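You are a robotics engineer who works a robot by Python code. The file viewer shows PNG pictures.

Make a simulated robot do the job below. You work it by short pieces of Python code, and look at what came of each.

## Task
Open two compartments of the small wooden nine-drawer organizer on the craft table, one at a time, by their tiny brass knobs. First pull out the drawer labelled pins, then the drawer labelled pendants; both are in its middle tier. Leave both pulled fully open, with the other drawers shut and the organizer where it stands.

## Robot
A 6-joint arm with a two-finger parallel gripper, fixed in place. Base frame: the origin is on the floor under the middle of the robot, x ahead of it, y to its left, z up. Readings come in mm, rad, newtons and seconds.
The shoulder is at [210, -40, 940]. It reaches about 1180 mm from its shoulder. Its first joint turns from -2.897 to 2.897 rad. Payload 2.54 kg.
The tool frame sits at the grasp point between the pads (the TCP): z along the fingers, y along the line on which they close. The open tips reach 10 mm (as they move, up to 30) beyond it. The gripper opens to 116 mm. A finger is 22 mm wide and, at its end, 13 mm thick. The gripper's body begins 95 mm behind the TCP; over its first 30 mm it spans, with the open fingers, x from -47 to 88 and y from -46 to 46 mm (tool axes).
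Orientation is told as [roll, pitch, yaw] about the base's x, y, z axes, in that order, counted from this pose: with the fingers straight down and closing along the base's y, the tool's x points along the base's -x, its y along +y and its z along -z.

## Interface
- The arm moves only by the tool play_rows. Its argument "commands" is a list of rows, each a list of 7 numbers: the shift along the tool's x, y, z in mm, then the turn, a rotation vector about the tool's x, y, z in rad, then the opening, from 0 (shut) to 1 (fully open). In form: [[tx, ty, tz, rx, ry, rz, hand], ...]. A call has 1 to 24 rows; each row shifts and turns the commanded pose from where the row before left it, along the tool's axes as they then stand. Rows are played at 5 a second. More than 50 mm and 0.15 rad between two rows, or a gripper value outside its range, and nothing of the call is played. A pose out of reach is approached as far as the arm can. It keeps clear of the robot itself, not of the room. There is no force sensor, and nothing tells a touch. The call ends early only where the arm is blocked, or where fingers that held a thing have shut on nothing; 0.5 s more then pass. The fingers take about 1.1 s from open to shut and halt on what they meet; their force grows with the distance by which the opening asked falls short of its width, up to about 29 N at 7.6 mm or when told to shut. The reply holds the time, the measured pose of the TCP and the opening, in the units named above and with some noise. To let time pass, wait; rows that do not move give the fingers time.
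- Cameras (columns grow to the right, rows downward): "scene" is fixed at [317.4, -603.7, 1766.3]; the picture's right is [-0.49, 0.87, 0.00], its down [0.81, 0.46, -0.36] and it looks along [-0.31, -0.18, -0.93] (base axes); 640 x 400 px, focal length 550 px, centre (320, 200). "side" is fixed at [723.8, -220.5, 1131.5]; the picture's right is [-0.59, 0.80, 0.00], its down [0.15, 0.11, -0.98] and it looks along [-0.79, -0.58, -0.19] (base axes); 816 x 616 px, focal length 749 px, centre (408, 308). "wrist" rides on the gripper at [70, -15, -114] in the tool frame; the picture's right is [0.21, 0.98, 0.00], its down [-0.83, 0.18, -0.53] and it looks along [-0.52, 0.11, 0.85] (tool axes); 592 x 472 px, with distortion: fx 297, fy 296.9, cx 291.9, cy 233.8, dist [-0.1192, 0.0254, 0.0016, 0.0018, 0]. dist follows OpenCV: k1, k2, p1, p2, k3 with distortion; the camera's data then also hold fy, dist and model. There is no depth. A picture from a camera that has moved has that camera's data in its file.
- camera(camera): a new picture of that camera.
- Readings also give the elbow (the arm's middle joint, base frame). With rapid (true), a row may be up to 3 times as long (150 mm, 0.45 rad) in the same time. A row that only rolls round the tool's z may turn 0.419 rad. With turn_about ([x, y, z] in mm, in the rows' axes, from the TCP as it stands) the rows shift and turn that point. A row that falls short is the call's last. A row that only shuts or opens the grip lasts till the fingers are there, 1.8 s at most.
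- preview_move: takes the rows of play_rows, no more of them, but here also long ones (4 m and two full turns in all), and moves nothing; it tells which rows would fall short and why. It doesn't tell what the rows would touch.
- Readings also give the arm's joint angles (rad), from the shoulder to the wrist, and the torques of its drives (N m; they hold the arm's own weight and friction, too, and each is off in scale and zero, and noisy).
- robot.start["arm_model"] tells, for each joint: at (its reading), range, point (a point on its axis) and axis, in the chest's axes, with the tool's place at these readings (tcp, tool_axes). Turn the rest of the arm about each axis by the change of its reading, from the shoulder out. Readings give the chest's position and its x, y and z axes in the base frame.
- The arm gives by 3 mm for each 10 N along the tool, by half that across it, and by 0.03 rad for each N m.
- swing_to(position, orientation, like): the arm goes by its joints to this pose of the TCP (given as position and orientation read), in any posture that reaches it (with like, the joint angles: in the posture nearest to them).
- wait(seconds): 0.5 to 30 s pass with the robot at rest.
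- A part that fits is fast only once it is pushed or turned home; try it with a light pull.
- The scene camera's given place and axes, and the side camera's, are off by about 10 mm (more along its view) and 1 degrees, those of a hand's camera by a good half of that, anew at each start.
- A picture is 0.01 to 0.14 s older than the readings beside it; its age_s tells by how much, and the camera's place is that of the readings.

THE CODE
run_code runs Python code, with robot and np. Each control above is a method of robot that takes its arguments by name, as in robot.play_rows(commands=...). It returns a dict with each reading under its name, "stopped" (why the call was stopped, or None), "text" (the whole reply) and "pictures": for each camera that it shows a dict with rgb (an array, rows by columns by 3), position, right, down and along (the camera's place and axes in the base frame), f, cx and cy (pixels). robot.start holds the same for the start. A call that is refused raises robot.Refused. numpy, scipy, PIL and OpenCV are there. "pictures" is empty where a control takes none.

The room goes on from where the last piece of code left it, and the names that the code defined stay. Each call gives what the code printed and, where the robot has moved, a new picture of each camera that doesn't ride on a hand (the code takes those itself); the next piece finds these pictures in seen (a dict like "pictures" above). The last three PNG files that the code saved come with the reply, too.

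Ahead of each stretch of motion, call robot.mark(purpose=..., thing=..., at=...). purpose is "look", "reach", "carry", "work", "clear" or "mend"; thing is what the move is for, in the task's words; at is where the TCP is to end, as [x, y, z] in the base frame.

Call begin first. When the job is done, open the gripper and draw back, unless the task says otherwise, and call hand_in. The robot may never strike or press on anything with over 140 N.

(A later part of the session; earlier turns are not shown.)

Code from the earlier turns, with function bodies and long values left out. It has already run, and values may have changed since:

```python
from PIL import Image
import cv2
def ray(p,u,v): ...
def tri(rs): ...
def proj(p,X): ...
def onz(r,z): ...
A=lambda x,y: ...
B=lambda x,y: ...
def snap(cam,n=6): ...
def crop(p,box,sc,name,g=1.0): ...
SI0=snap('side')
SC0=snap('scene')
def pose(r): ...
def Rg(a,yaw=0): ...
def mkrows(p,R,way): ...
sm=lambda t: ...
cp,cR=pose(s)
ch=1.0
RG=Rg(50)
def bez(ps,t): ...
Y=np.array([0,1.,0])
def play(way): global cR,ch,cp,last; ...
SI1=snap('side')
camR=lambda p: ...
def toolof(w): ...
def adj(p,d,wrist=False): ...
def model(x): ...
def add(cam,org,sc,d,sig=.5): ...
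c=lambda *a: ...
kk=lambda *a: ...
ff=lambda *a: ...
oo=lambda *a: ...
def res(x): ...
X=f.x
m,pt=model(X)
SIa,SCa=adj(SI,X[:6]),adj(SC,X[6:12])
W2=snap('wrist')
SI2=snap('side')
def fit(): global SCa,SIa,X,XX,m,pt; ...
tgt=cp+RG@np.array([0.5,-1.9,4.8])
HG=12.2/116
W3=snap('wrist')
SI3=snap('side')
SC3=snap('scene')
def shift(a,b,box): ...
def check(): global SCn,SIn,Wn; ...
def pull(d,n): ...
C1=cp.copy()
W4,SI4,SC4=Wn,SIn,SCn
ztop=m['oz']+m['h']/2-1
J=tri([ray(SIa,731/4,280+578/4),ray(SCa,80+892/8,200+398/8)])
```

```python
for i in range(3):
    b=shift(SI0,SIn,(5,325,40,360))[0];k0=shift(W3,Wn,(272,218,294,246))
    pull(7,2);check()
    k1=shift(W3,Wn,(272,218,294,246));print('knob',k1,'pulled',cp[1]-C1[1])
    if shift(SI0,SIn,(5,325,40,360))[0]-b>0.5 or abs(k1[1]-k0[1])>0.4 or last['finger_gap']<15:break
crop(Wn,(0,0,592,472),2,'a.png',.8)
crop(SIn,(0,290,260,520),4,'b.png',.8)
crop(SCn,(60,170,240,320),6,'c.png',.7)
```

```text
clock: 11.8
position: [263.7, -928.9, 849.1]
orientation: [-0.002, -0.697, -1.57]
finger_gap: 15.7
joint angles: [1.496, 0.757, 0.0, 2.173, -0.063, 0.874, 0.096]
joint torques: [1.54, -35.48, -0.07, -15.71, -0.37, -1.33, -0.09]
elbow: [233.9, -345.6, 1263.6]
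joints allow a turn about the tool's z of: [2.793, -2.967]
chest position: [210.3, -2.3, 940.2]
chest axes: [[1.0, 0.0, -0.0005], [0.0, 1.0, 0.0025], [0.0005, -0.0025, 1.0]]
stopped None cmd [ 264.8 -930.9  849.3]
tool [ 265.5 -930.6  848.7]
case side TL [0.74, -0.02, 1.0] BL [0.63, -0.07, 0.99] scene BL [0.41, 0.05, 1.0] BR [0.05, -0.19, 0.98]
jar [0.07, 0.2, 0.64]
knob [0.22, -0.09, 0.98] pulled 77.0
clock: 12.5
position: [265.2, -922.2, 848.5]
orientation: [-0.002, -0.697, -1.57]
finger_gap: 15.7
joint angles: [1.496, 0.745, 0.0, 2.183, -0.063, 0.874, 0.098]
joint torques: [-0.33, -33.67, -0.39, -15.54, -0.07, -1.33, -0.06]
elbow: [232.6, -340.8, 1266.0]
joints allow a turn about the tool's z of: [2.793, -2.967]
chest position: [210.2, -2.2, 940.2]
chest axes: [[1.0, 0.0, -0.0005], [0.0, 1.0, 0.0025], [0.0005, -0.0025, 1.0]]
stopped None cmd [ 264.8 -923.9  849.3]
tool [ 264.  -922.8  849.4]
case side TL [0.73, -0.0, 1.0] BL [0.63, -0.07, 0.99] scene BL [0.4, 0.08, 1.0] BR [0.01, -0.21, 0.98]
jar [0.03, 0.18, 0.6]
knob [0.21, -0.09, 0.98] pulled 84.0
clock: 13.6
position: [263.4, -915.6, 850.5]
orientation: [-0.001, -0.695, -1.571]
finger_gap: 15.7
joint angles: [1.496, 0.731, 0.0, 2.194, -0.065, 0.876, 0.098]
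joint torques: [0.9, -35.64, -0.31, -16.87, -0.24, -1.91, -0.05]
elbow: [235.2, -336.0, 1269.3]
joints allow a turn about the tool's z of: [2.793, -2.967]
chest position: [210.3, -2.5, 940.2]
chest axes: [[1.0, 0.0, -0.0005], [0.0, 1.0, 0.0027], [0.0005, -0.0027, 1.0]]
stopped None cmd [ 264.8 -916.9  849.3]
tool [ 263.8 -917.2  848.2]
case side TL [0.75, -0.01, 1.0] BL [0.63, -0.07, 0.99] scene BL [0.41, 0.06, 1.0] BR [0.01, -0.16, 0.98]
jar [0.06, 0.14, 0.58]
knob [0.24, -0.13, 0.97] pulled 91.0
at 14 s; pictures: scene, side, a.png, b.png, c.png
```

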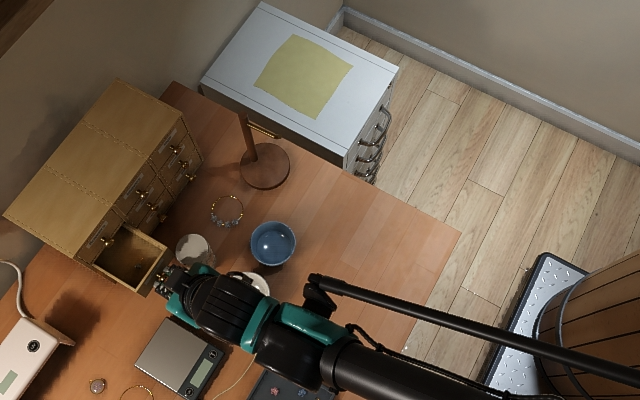

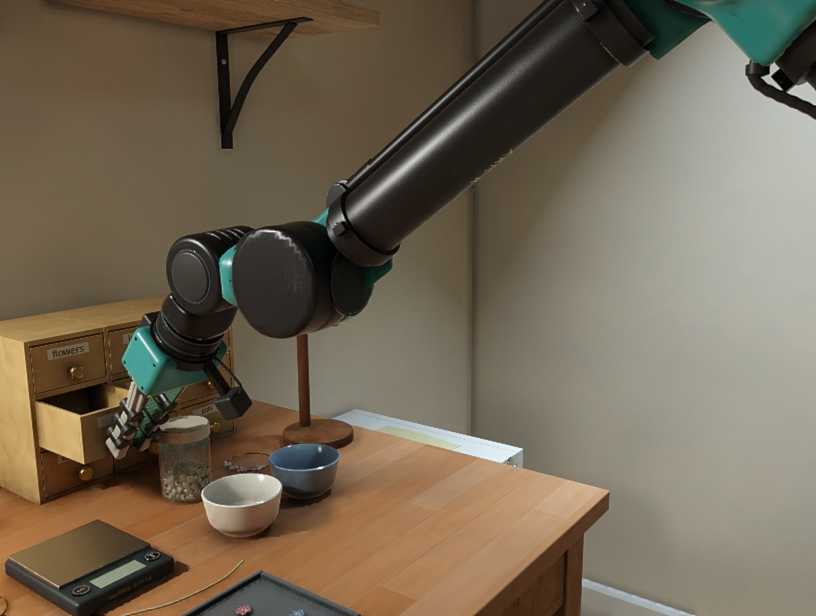

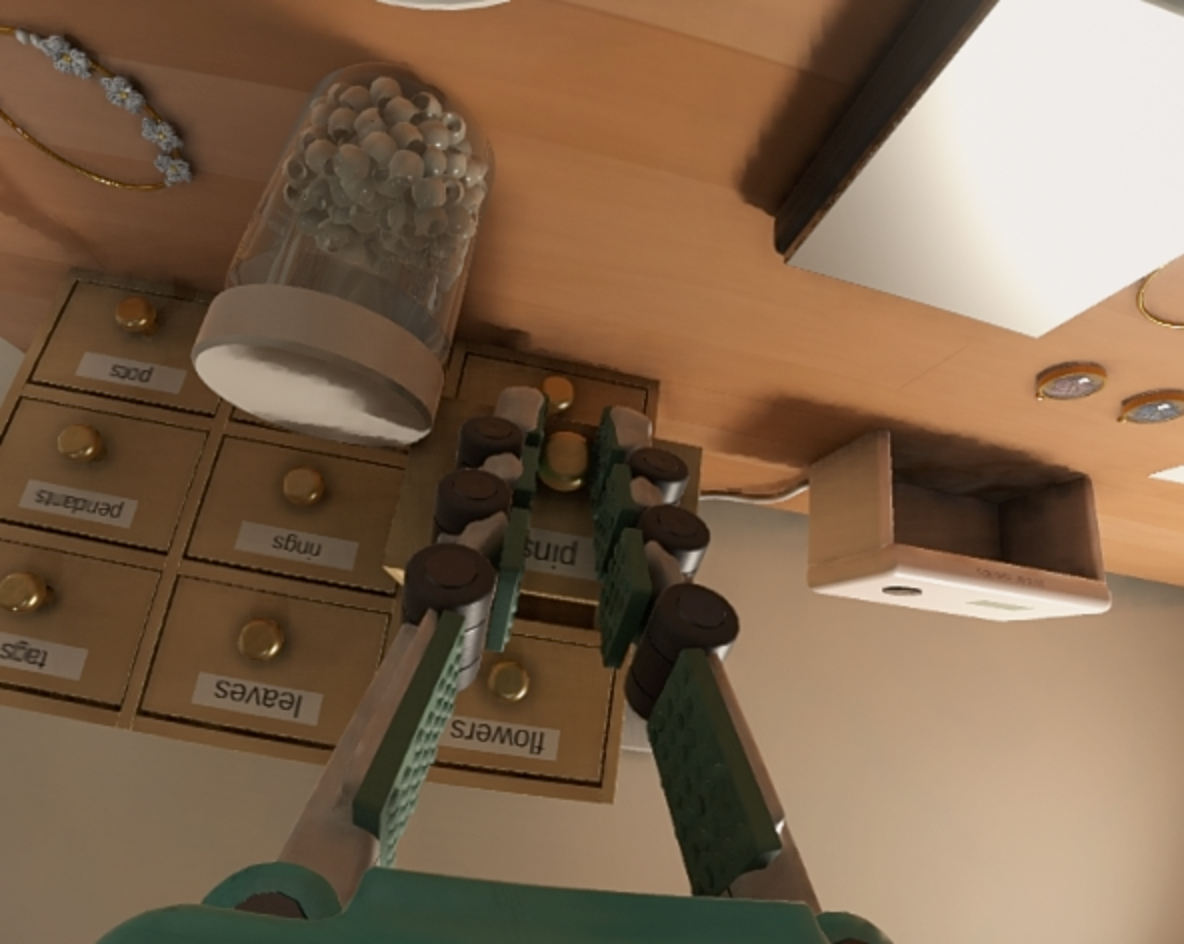

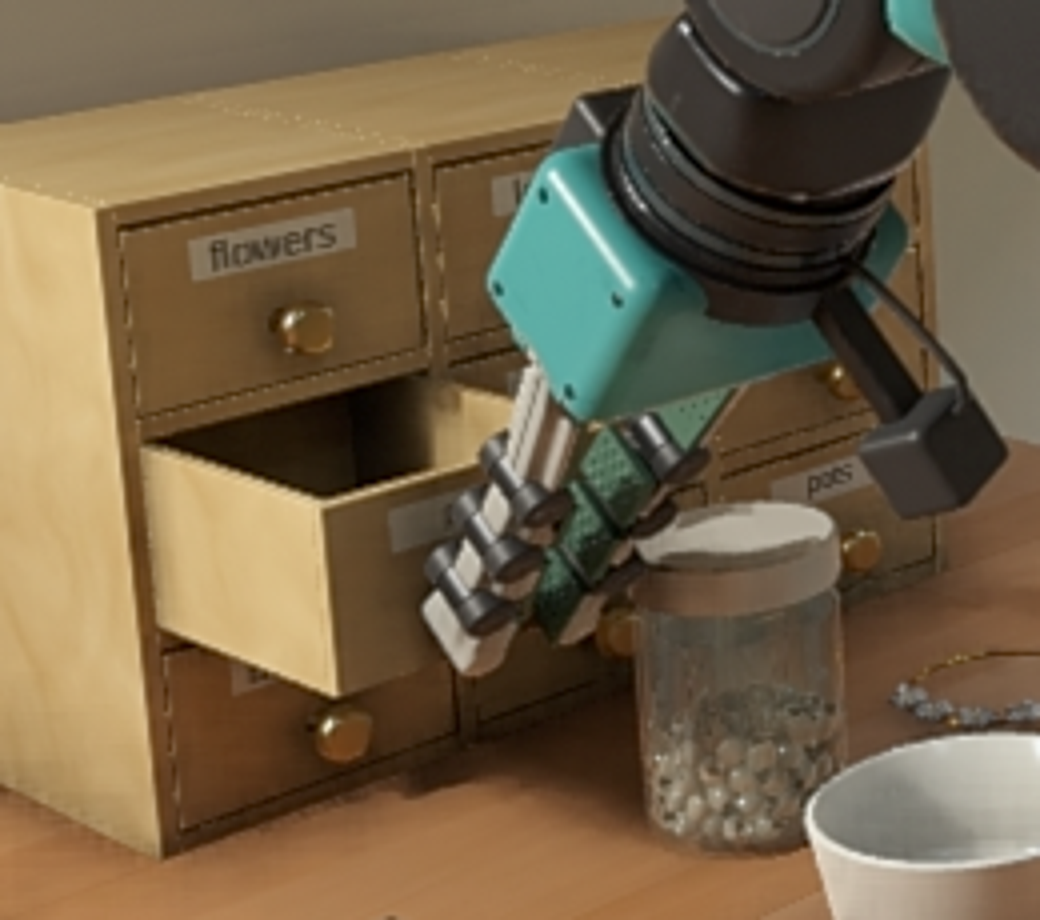

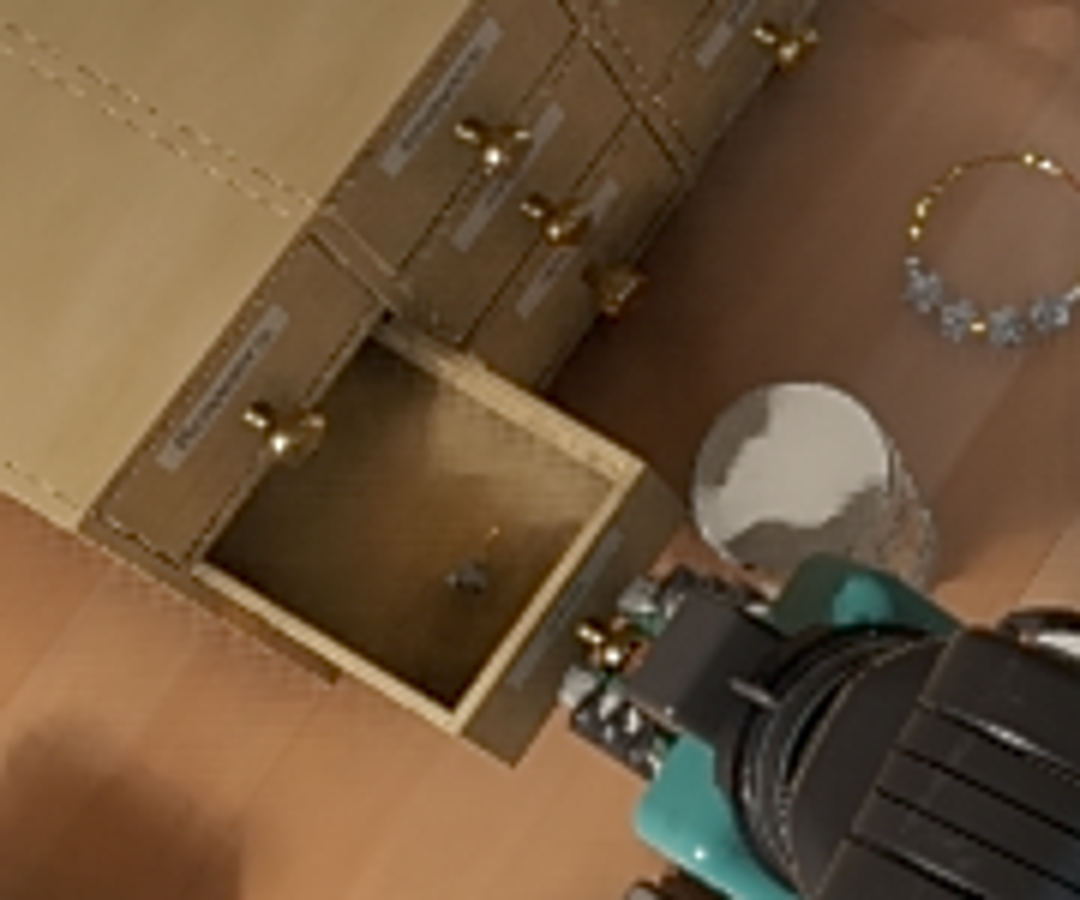

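```python
W5,SI5,SC5=Wn,SIn,SCn
for uv in[(643,464),(456,735)]:print(onz(ray(SCa,60+uv[0]/6,170+uv[1]/6),ztop))
def track(a,b,box,guess):
    g=lambda p:cv2.GaussianBlur(p['rgbf'].mean(2).astype(np.float32),(0,0),0.8)
    x0,y0,x1,y1=box
    Wm=np.array([[1,0,x0+guess[0]],[0,1,y0+guess[1]]],np.float32)
    cc,Wm=cv2.findTransformECC(g(a)[y0:y1,x0:x1],g(b),Wm,cv2.MOTION_TRANSLATION,(3,100,1e-6),None,1)
    return [round(float(v),2) for v in (Wm[0,2]-x0,Wm[1,2]-y0,cc)]
t=track(SI4,SI5,(62,406,80,432),(11,3));Q=np.array([307.8,-966.8,862]);dv=(proj(SIa,Q+Y*20)-proj(SIa,Q))[0]/20
print(t,dv.round(3).tolist(),t[0]/dv[0])
# jar lid fit, drawn into the wrist views
th=np.linspace(0,2*np.pi,60)
ims=[]
for W in (W2,W5):
    Wa=adj(W,X[12:18]);im=cv2.resize(W['rgb'],None,fx=2,fy=2,interpolation=cv2.INTER_CUBIC)
    for u in proj(Wa,J[0]+29*np.c_[np.cos(th),np.sin(th),0*th]):cv2.circle(im,tuple(int(round(v*2)) for v in u),1,(255,0,0),-1)
    ims.append(im[:600,:600])
Image.fromarray(np.hstack(ims)).save('a.png')
SCq=snap('scene',12)
crop(SCq,(150,225,220,285),14,'b.png',.6)
```

```text
[ 220.3 -947.8  869.4]
[ 307.7 -947.2  869.4]
[10.5, 3.45, 1.0] [0.524, 0.183] 20.026538618703707
at 14 s; pictures: a.png, b.png
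```

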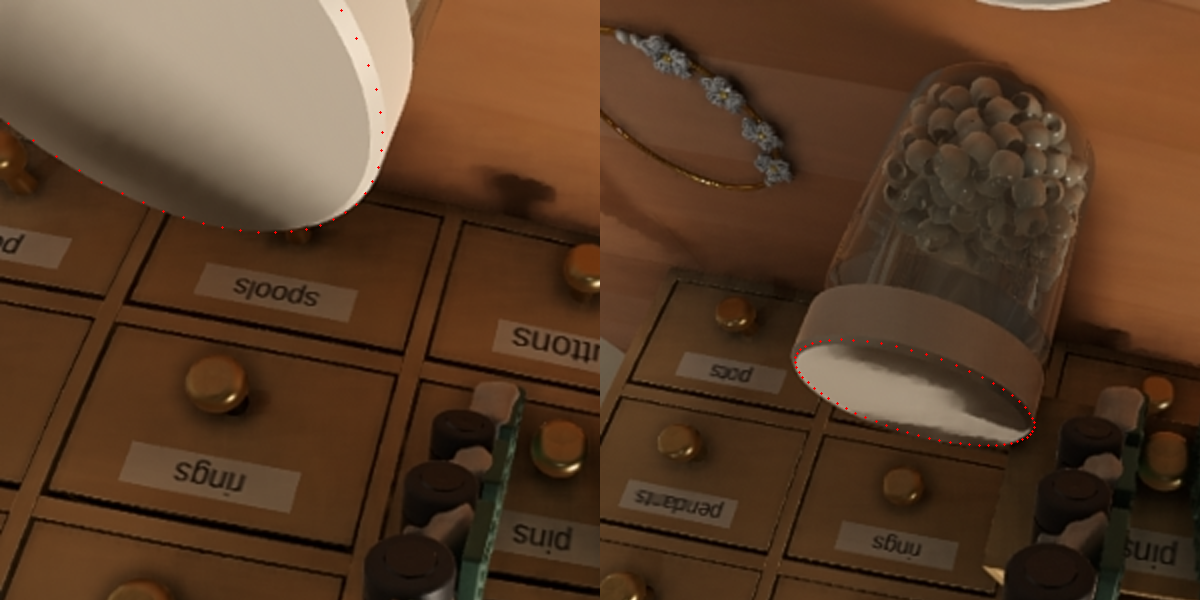

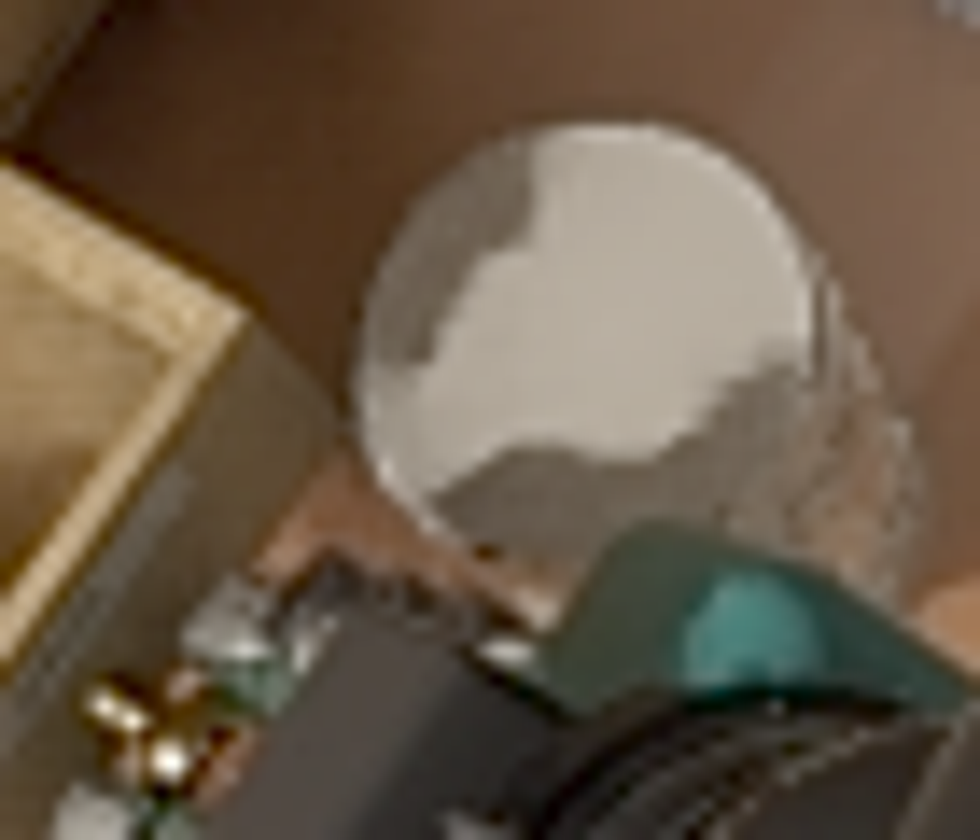

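```python
pull(3,1);check()
t=track(SI5,SIn,(72,409,90,435),(0,0));print('drawer moved',t,t[0]/dv[0],'knob',shift(W3,Wn,(272,218,294,246)))
crop(SCn,(150,225,220,285),14,'b.png',.6)
```

```text
clock: 14.1
position: [264.9, -912.5, 849.1]
orientation: [-0.001, -0.695, -1.571]
finger_gap: 15.7
joint angles: [1.494, 0.726, 0.0, 2.199, -0.065, 0.876, 0.099]
joint torques: [-0.91, -35.78, -0.57, -17.09, -0.13, -2.01, 0.03]
elbow: [231.6, -334.2, 1272.7]
joints allow a turn about the tool's z of: [2.793, -2.967]
chest position: [210.3, -2.4, 940.2]
chest axes: [[1.0, 0.0, -0.0005], [0.0, 1.0, 0.0027], [0.0005, -0.0027, 1.0]]
stopped None cmd [ 264.8 -913.9  849.3]
tool [ 264.7 -913.9  848.7]
case side TL [0.72, -0.01, 1.0] BL [0.65, -0.11, 0.99] scene BL [0.42, 0.07, 1.0] BR [-0.03, -0.2, 0.98]
jar [0.03, 0.13, 0.56]
drawer moved [1.68, 0.6, 1.0] 3.2042461789925927 knob [0.2, -0.14, 0.97]
at 14 s; pictures: scene, side, b.png
```

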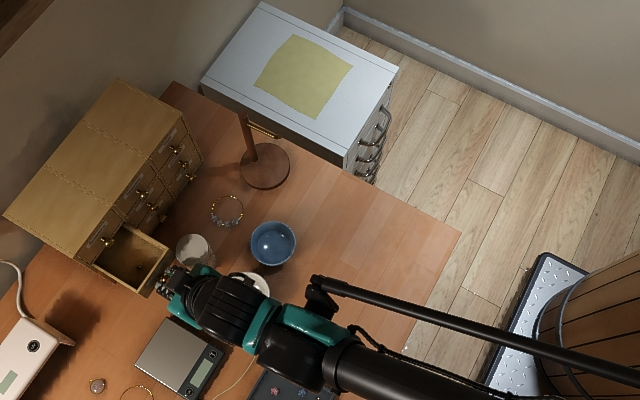

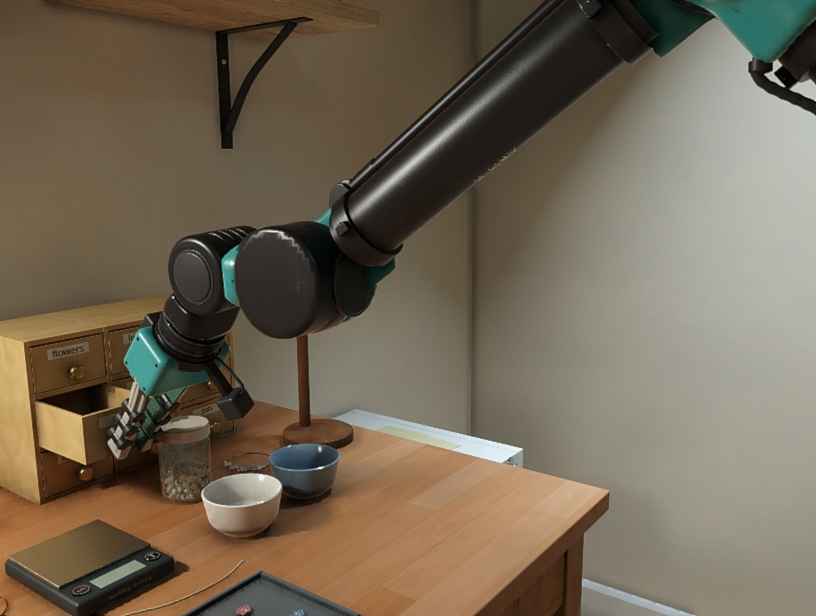

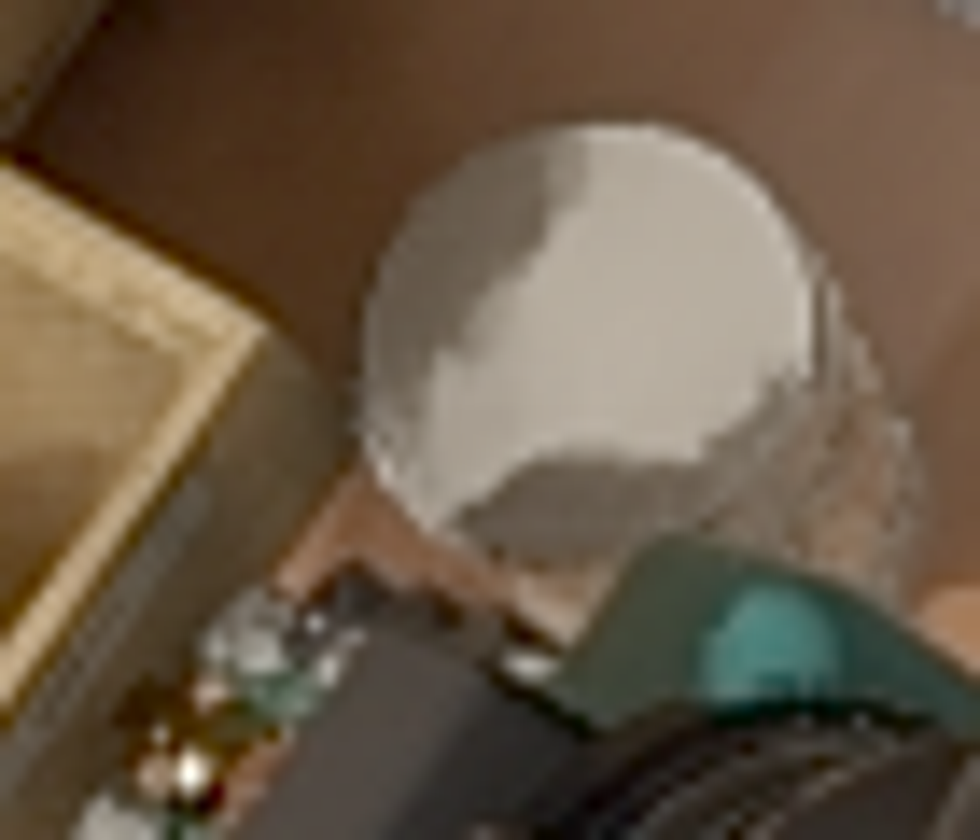

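```python
W6,SI6,SC6=Wn,SIn,SCn
def chk2():
    check()
    d=cp[1]-C1[1]-91
    t=track(SI5,SIn,(72,409,90,435),(d*dv[0],d*dv[1]));print('drawer out',89.7+t[0]/dv[0],t,'knob',shift(W3,Wn,(272,218,294,246)))
    print('jar lid',shift(SI6,SIn,(196,420,214,442)),'foot',shift(SI6,SIn,(158,482,200,507)),'scene lid',shift(SC6,SCn,(186,230,212,250)))
pull(3,1);chk2()
crop(SCn,(150,225,220,285),14,'b.png',.6)
crop(SIn,(100,390,240,520),7,'a.png',.7)
```

```text
clock: 14.6
position: [264.5, -909.2, 849.3]
orientation: [-0.001, -0.695, -1.571]
finger_gap: 15.7
joint angles: [1.494, 0.721, 0.0, 2.204, -0.065, 0.876, 0.099]
joint torques: [0.18, -35.88, -0.23, -16.09, -0.28, -1.93, 0.05]
elbow: [231.6, -332.0, 1273.9]
joints allow a turn about the tool's z of: [2.793, -2.967]
chest position: [210.3, -2.5, 940.2]
chest axes: [[1.0, 0.0, -0.0005], [0.0, 1.0, 0.0027], [0.0005, -0.0027, 1.0]]
stopped None cmd [ 264.8 -910.9  849.3]
tool [ 265.7 -910.2  847.9]
case side TL [0.72, -0.01, 1.0] BL [0.66, -0.08, 0.99] scene BL [0.4, 0.05, 1.0] BR [-0.01, -0.17, 0.98]
jar [0.11, -0.02, 0.53]
drawer out 95.6507429038434 [3.12, 1.06, 1.0] knob [0.3, -0.13, 0.97]
jar lid [0.31, 0.3, 0.99] foot [0.13, -0.11, 0.99] scene lid [0.75, 0.32, 0.99]
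at 15 s; pictures: scene, side, b.png, a.png
```

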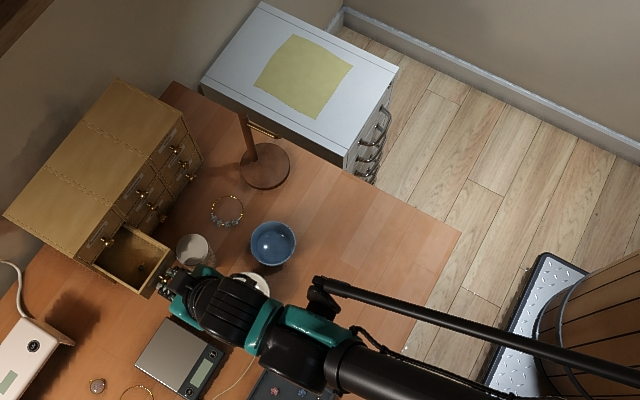

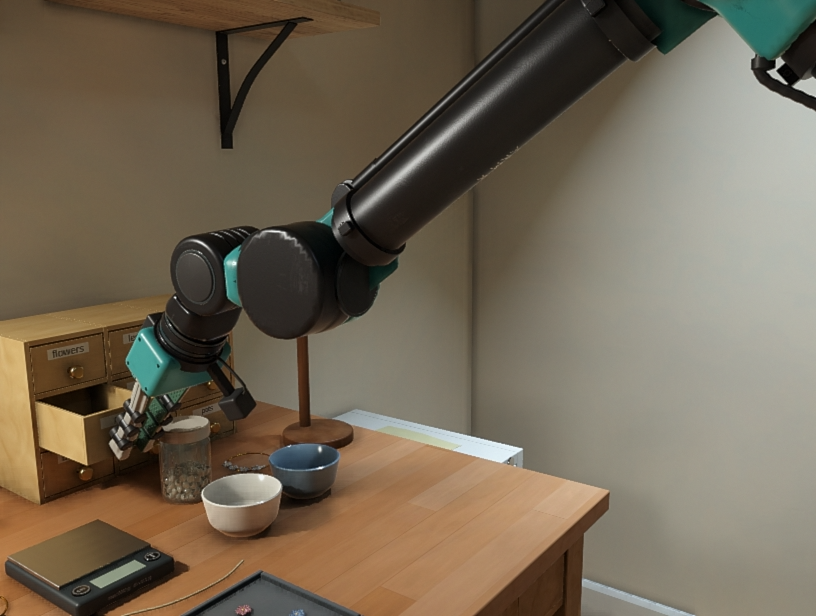

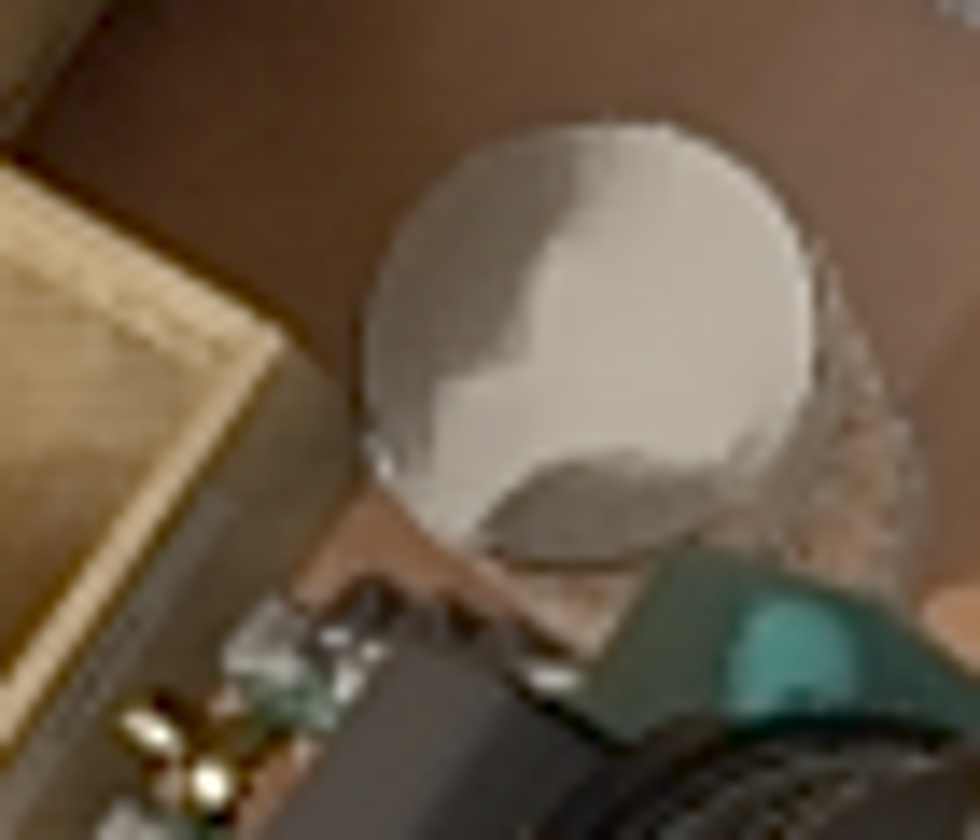

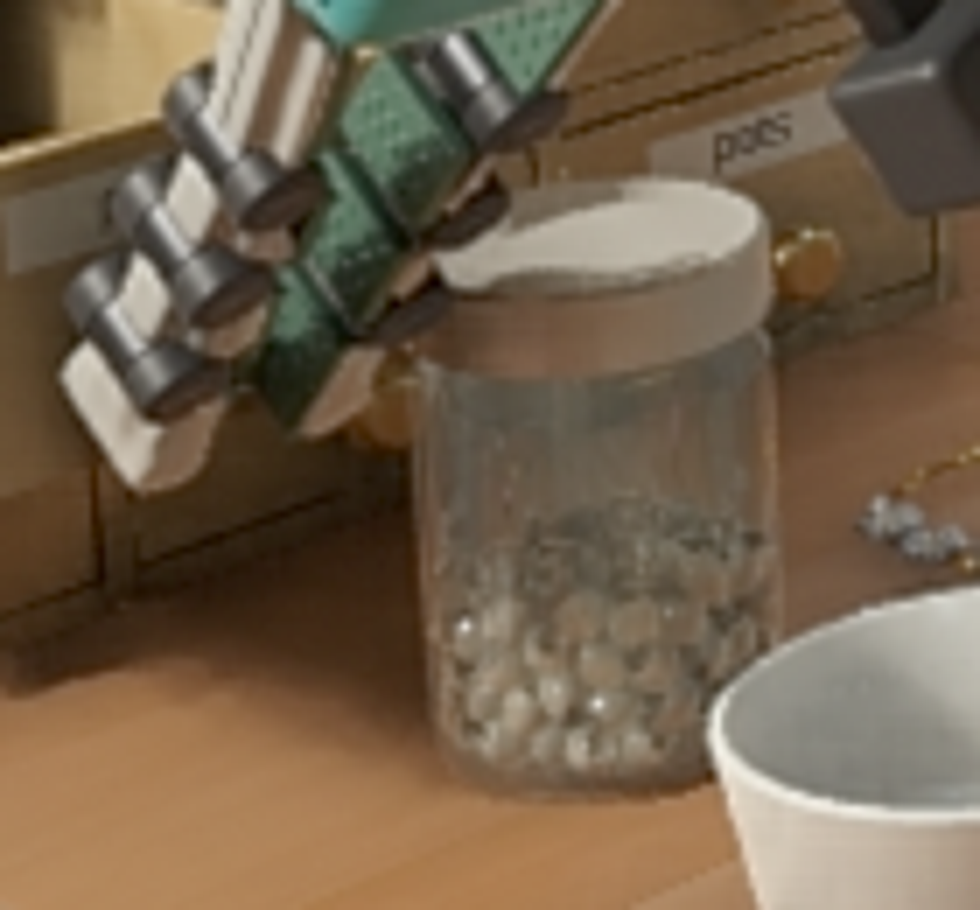

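```python
pull(4,2);chk2()
crop(SCn,(150,225,220,285),14,'b.png',.6)
crop(SIn,(100,390,240,520),7,'a.png',.7)
```

```text
clock: 15.4
position: [264.4, -906.9, 849.0]
orientation: [-0.001, -0.696, -1.569]
finger_gap: 15.7
joint angles: [1.494, 0.714, 0.0, 2.211, -0.065, 0.874, 0.099]
joint torques: [0.12, -35.08, -0.52, -16.07, -0.23, -1.58, 0.0]
elbow: [233.1, -329.1, 1278.8]
joints allow a turn about the tool's z of: [2.793, -2.967]
chest position: [210.3, -2.5, 940.2]
chest axes: [[1.0, 0.0, -0.0005], [0.0, 1.0, 0.0028], [0.0005, -0.0028, 1.0]]
stopped None cmd [ 264.8 -906.9  849.3]
tool [ 264.9 -905.3  849.5]
case side TL [0.81, -0.01, 1.0] BL [0.69, -0.07, 1.0] scene BL [0.42, 0.04, 1.0] BR [0.05, -0.16, 0.98]
Traceback (most recent call last):
  File "code17", line 2, in <module>
    pull(4,2);chk2()
              ~~~~^^
  File "code16", line 4, in chk2
    check()
    ~~~~~^^
  File "code11", line 13, in check
    print('jar',shift(SI0,SIn,(160,462,202,505)))
                ~~~~~^^^^^^^^^^^^^^^^^^^^^^^^^^^
  File "code11", line 6, in shift
    cc,Wm=cv2.findTransformECC(g(a)[y0:y1,x0:x1],g(b),Wm,cv2.MOTION_TRANSLATION,(3,100,1e-6),None,1)
          ~~~~~~~~~~~~~~~~~~~~^^^^^^^^^^^^^^^^^^^^^^^^^^^^^^^^^^^^^^^^^^^^^^^^^^^^^^^^^^^^^^^^^^^^^^
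cv2.error: OpenCV(4.12.0) /io/opencv/modules/video/src/ecc.cpp:589: error: (-7:Iterations do not converge) The algorithm stopped before its convergence. The correlation is going to be minimized. Images may be uncorrelated or non-overlapped in function 'findTransformECC'
at 16 s; pictures: scene, side
```

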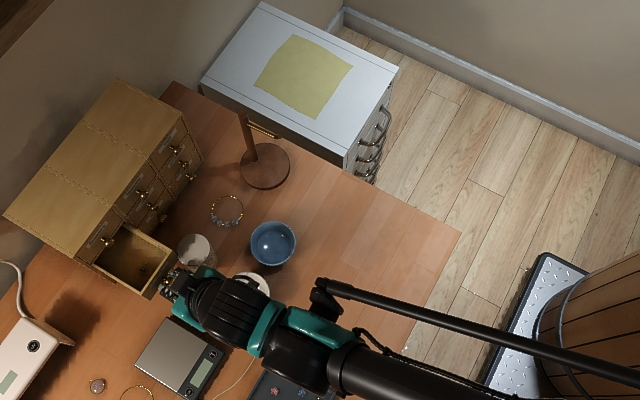

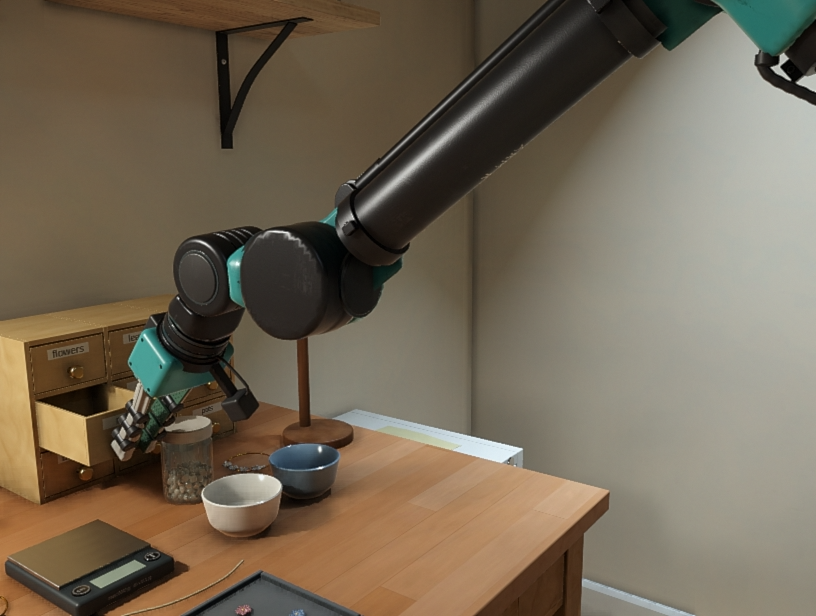

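```python
def tm(a,b,box,R=14):
    g=lambda p:cv2.GaussianBlur(p['rgbf'].mean(2).astype(np.float32),(0,0),0.8)
    x0,y0,x1,y1=box
    cc=cv2.matchTemplate(g(b)[y0-R:y1+R,x0-R:x1+R],g(a)[y0:y1,x0:x1],cv2.TM_CCOEFF_NORMED)
    j,i=np.unravel_index(cc.argmax(),cc.shape)
    try:return track(a,b,box,(i-R,j-R))
    except cv2.error:return [int(i-R),int(j-R),float(cc.max())]
def check():
    global Wn,SIn,SCn
    Wn=snap('wrist',4);SIn=snap('side',4);SCn=snap('scene',4)
    print('tool',toolof(Wn)[0])
    print('case side TL',shift(SI0,SIn,(5,325,40,360)),'BL',shift(SI0,SIn,(20,480,55,512)),'scene BL',shift(SC0,SCn,(1,195,35,235)),'BR',shift(SC0,SCn,(98,68,138,105)))
def chk2():
    check()
    t=tm(SI5,SIn,(72,409,90,435));print('drawer out',89.7+t[0]/dv[0],t,'knob',tm(W3,Wn,(272,218,294,246),6))
    print('jar lid',tm(SI6,SIn,(196,420,214,442)),'foot',tm(SI6,SIn,(163,478,198,503)),'scene lid',tm(SC6,SCn,(186,230,212,250)))
chk2()
crop(SCn,(150,225,220,285),14,'b.png',.6)
crop(SIn,(100,390,240,520),7,'a.png',.7)
crop(Wn,(0,0,592,472),2,'c.png',.8)
```

```text
tool [ 264.9 -905.3  849.5]
case side TL [0.8, -0.01, 1.0] BL [0.69, -0.09, 1.0] scene BL [0.41, 0.06, 1.0] BR [0.05, -0.16, 0.98]
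drawer out 99.80863377896473 [5.3, 1.77, 1.0] knob [0.28, -0.13, 0.96]
jar lid [2.31, 0.64, 0.98] foot [2.65, 0.05, 0.93] scene lid [2.98, 0.85, 0.96]
at 16 s; pictures: b.png, a.png, c.png
```

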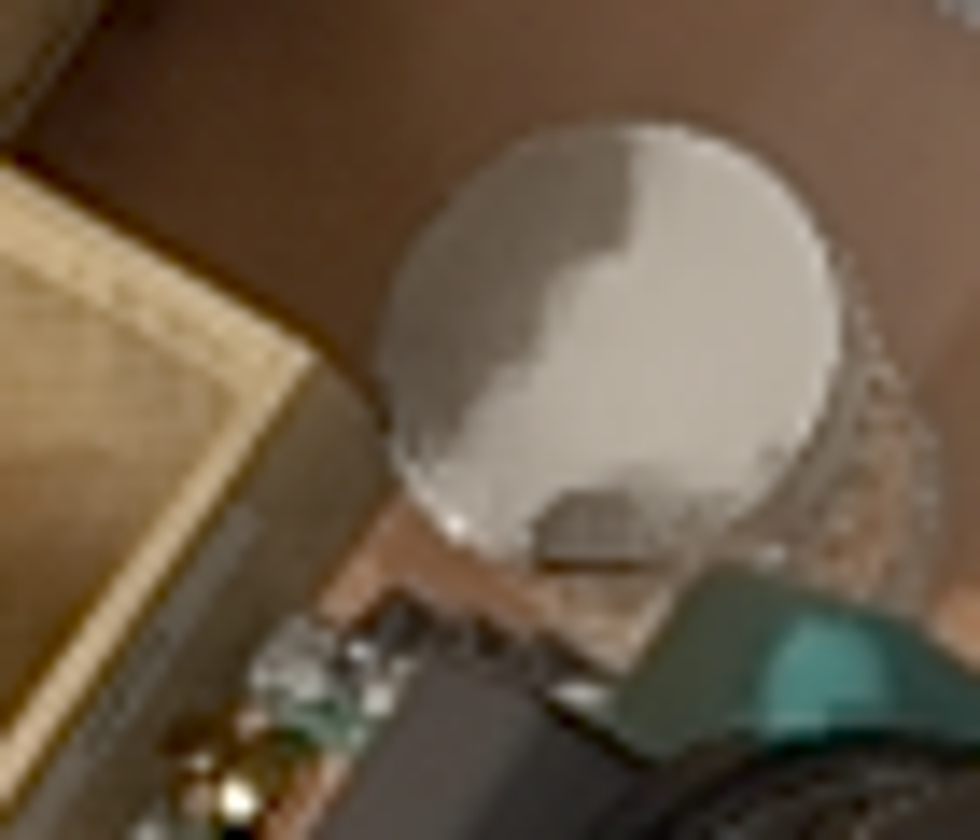

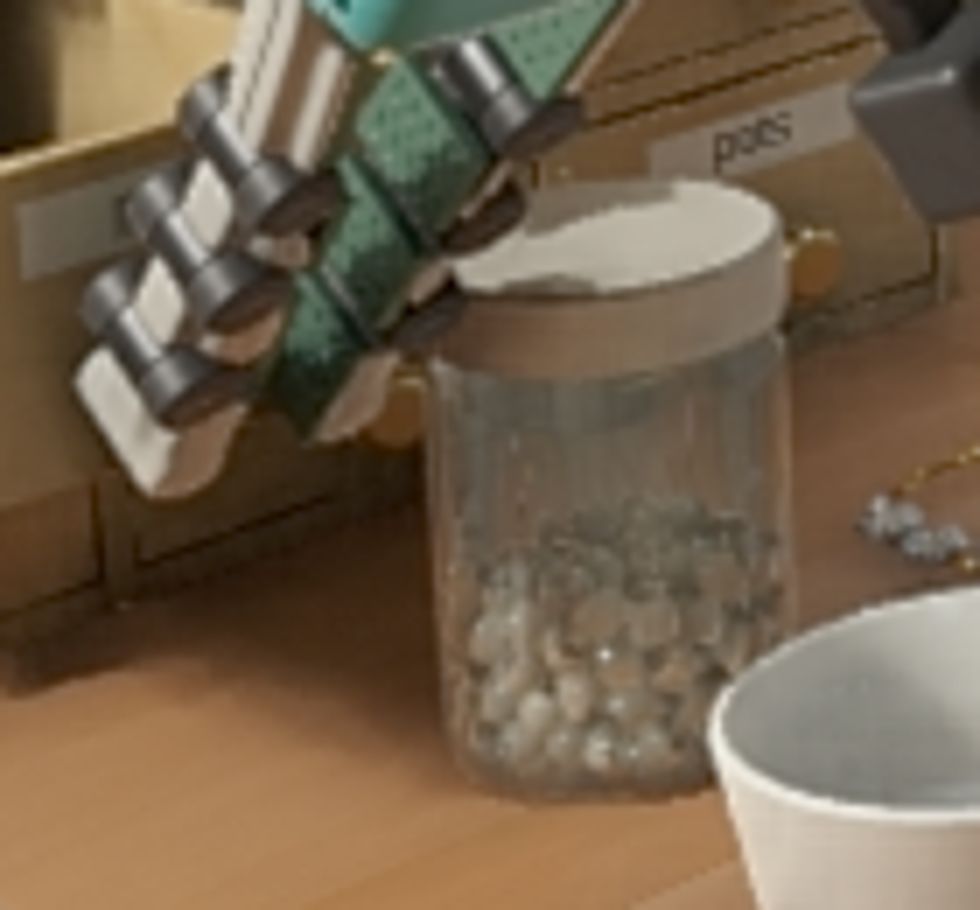

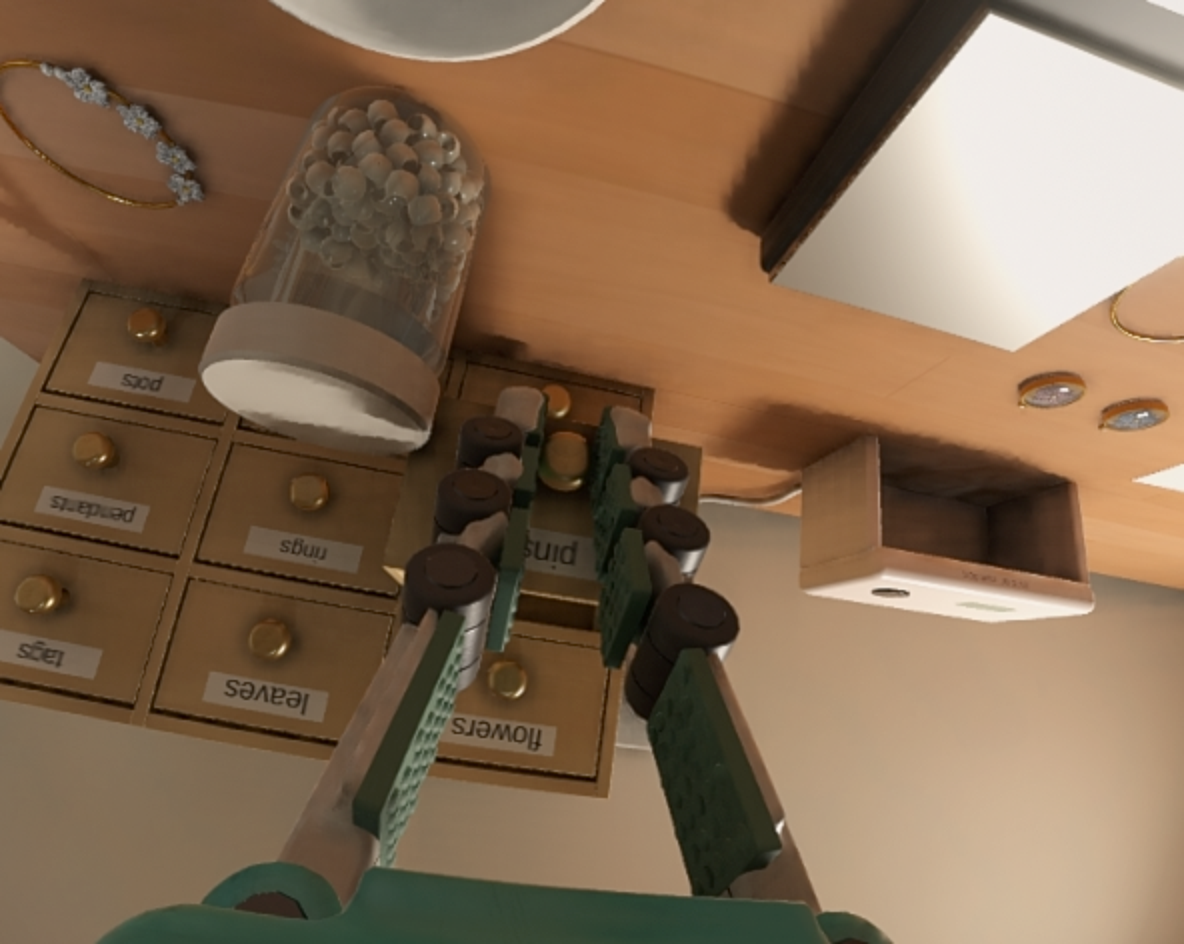

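```python
for i in range(2):
    b=shift(SI0,SIn,(5,325,40,360))[0];d0=tm(SI5,SIn,(72,409,90,435))[0]/dv[0]
    pull(4,2);chk2()
    d1=tm(SI5,SIn,(72,409,90,435))[0]/dv[0]
    lean=tm(SI6,SIn,(196,420,214,442))[0]-tm(SI6,SIn,(163,478,198,503))[0]
    if shift(SI0,SIn,(5,325,40,360))[0]-b>0.35 or d1-d0<2.8 or lean>2:break
crop(SCn,(60,170,240,320),6,'b.png',.7)
crop(SIn,(0,290,260,520),4,'a.png',.8)
```

```text
clock: 16.2
position: [264.4, -902.6, 850.3]
orientation: [-0.004, -0.699, -1.571]
finger_gap: 15.7
joint angles: [1.494, 0.707, 0.0, 2.218, -0.068, 0.873, 0.103]
joint torques: [-2.78, -35.95, -0.35, -15.03, 0.4, -0.91, 0.0]
elbow: [230.3, -327.2, 1279.0]
joints allow a turn about the tool's z of: [2.793, -2.967]
chest position: [210.2, -2.7, 940.2]
chest axes: [[1.0, -0.0001, -0.0004], [0.0001, 1.0, 0.0029], [0.0004, -0.0029, 1.0]]
stopped None cmd [ 264.8 -902.9  849.3]
tool [ 264.6 -902.6  848. ]
case side TL [2.12, 0.36, 1.0] BL [2.05, 0.59, 1.0] scene BL [1.53, 1.33, 0.99] BR [0.38, 0.37, 0.98]
drawer out 103.73764992701517 [7.36, 2.18, 1.0] knob [0.35, -0.48, 0.95]
jar lid [4.24, 0.73, 0.97] foot [4.13, 0.34, 0.7] scene lid [4.18, 0.93, 0.96]
at 16 s; pictures: scene, side, b.png, a.png
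```

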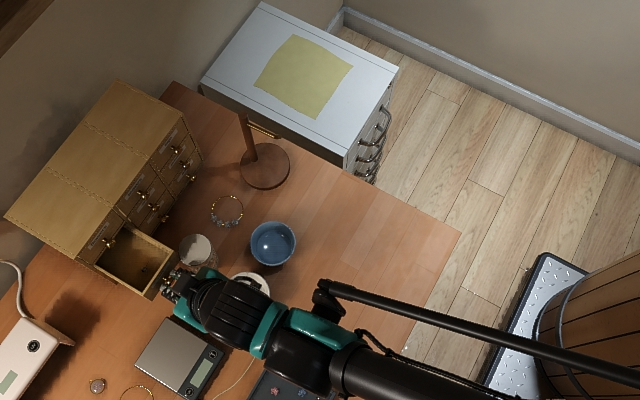

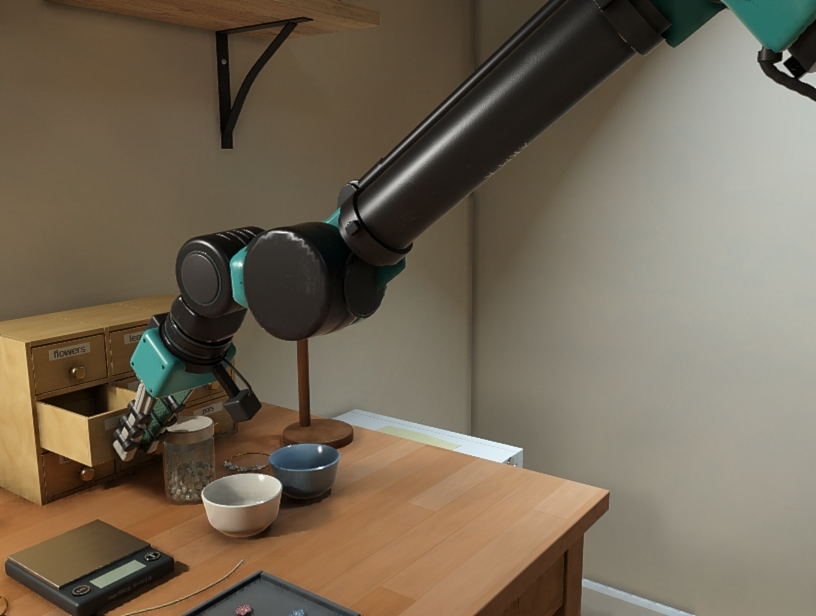

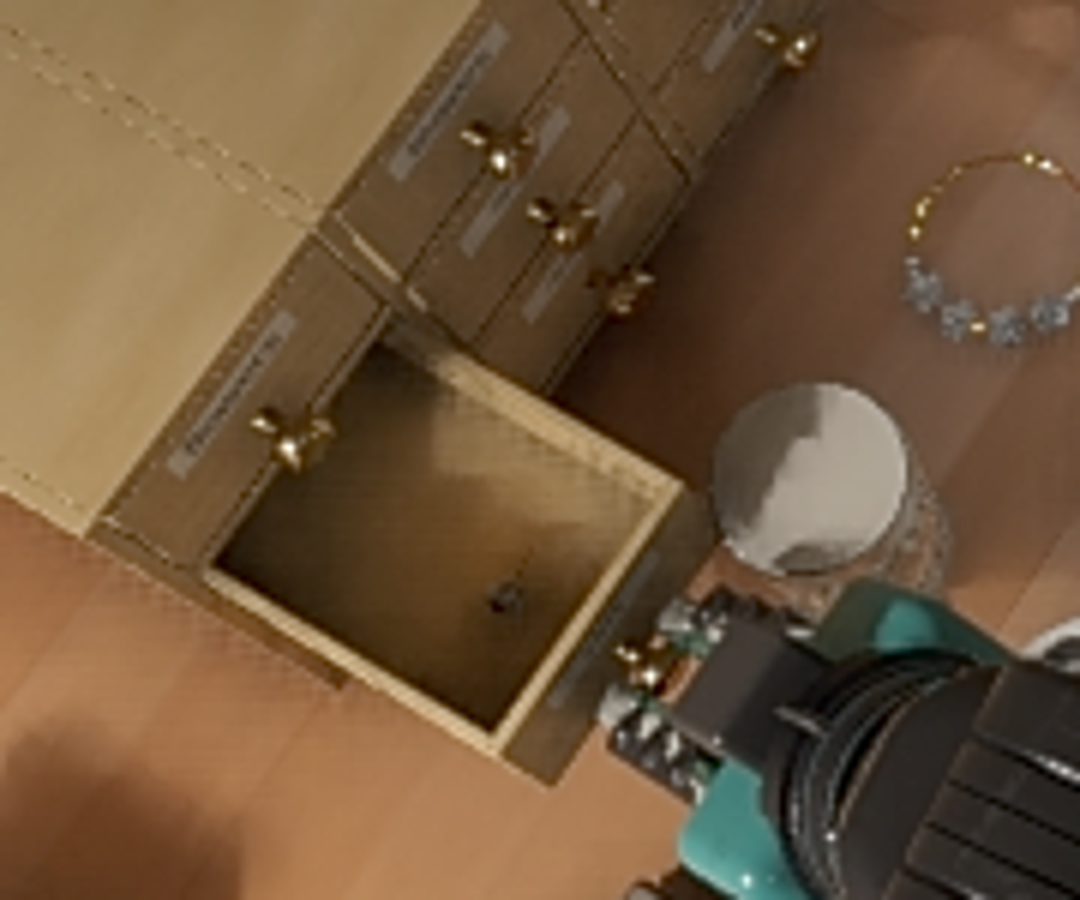

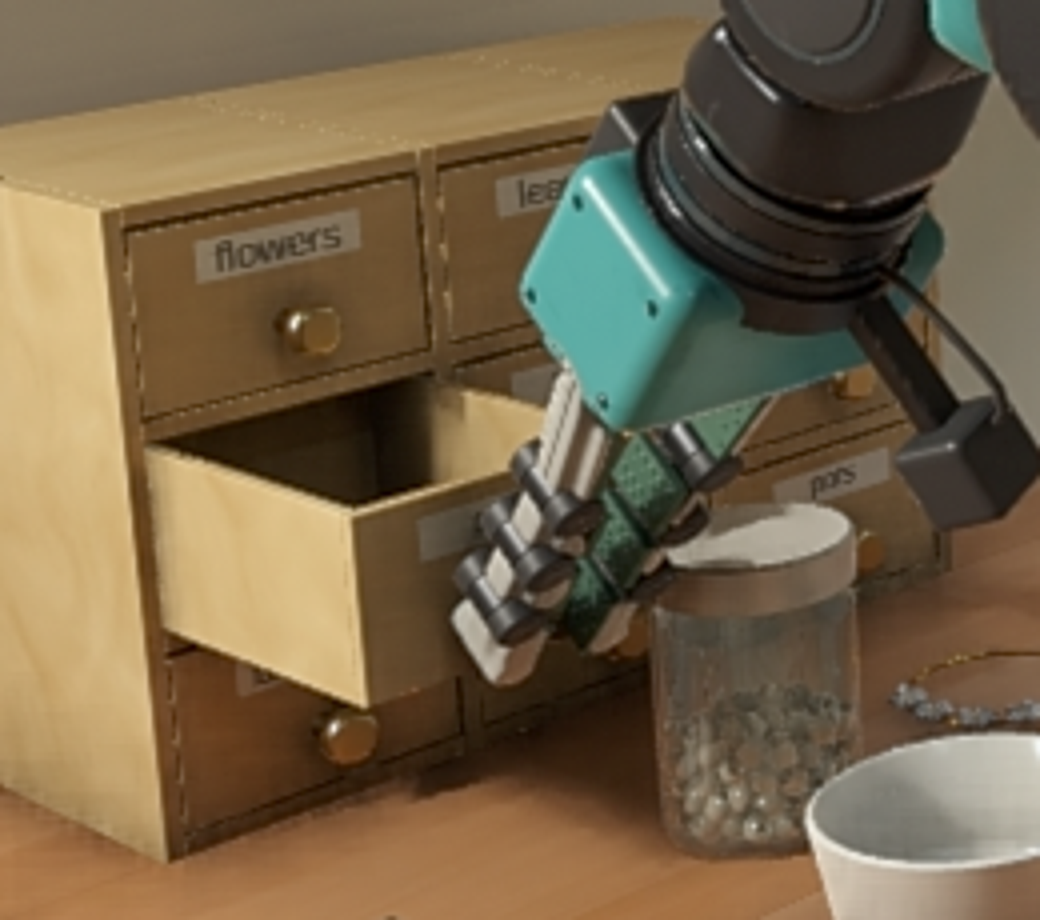

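```python
W7,SI7,SC7=Wn,SIn,SCn
print('stand',tri([ray(SIa,301,306),ray(SCa,970/4,60+218/4)]),tri([ray(SIa,341,317),ray(SCa,1118/4,60+308/4)]))
K2=pt(kk(2,1))+[-0.7,1.4,0]
C2=C1+(K2-pt(kk(0,1)))
print(C2)
HO=28/116
back=cp-RG[:,2]*60
robot.mark(purpose='clear',thing='drawer labelled pins',at=[float(v) for v in cp])
play([(cp,cR,HO)])
robot.mark(purpose='reach',thing='brass knob of the drawer labelled pendants',at=[float(v) for v in C2])
tgt=C2-RG[:,2]*12
ctrl=[cp,cp-RG[:,2]*85,np.array([150,-860,905.]),tgt-RG[:,2]*95,tgt]
N=16
way=[(bez(ctrl,0.75*sm(i/N)+0.25*i/N),RG,HO) for i in range(1,N+1)]
print(np.array([w[0] for w in way]))
assert last['finger_gap']>24
play(way)
W8=snap('wrist');SI8=snap('side');SC8=snap('scene')
print(toolof(W8)[0])
crop(W8,(0,0,592,472),2,'a.png',.8)
crop(SI8,(165,320,265,410),12,'b.png',.8)
```

```text
stand (array([ -27.4, -947.6,  937. ]), [0.0, 0.0]) (array([ -25.4, -873.1,  930.3]), [0.2, 0.2])
[   71.5 -1006.1   849.3]
clock: 17.7
position: [264.1, -900.8, 850.8]
orientation: [-0.002, -0.696, -1.569]
finger_gap: 28.0
joint angles: [1.492, 0.705, 0.0, 2.218, -0.07, 0.874, 0.105]
joint torques: [-0.28, -33.64, -0.32, -14.78, -0.05, -1.34, -0.05]
elbow: [229.5, -328.8, 1278.9]
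joints allow a turn about the tool's z of: [2.793, -2.967]
chest position: [210.3, -2.1, 940.2]
chest axes: [[1.0, 0.0, -0.0005], [0.0, 1.0, 0.0024], [0.0005, -0.0024, 1.0]]
stopped None cmd [ 264.8 -902.9  849.3]
[[ 264.4 -897.8  855.4]
 [ 262.2 -890.6  864.2]
 [ 256.4 -882.8  874.2]
 [ 245.9 -876.4  884. ]
 [ 230.3 -872.7  892.6]
 [ 209.9 -873.1  899.6]
 [ 186.3 -878.1  904.6]
 [ 161.3 -887.7  907.6]
 [ 137.2 -901.3  908.2]
 [ 115.7 -917.8  906.4]
 [  98.3 -935.6  901.8]
 [  85.6 -953.2  894.5]
 [  77.6 -969.2  885.1]
 [  73.4 -982.6  874.8]
 [  71.8 -992.5  865.2]
 [  71.5 -998.4  858.5]]
clock: 21.4
position: [70.2, -997.6, 860.2]
orientation: [-0.002, -0.696, -1.569]
finger_gap: 28.0
joint angles: [1.744, 0.906, 0.0, 2.0, 0.141, 0.883, -0.223]
joint torques: [-0.58, -38.71, -0.21, -16.22, 0.1, -1.29, 0.0]
elbow: [150.4, -383.7, 1213.5]
joints allow a turn about the tool's z of: [3.142, -2.793]
chest position: [210.1, -2.4, 940.2]
chest axes: [[1.0, 0.0, -0.0003], [0.0, 1.0, 0.0027], [0.0003, -0.0027, 1.0]]
stopped None cmd [  71.5 -998.4  858.5]
[  68.7 -995.9  858. ]
at 21 s; pictures: scene, side, a.png, b.png
```

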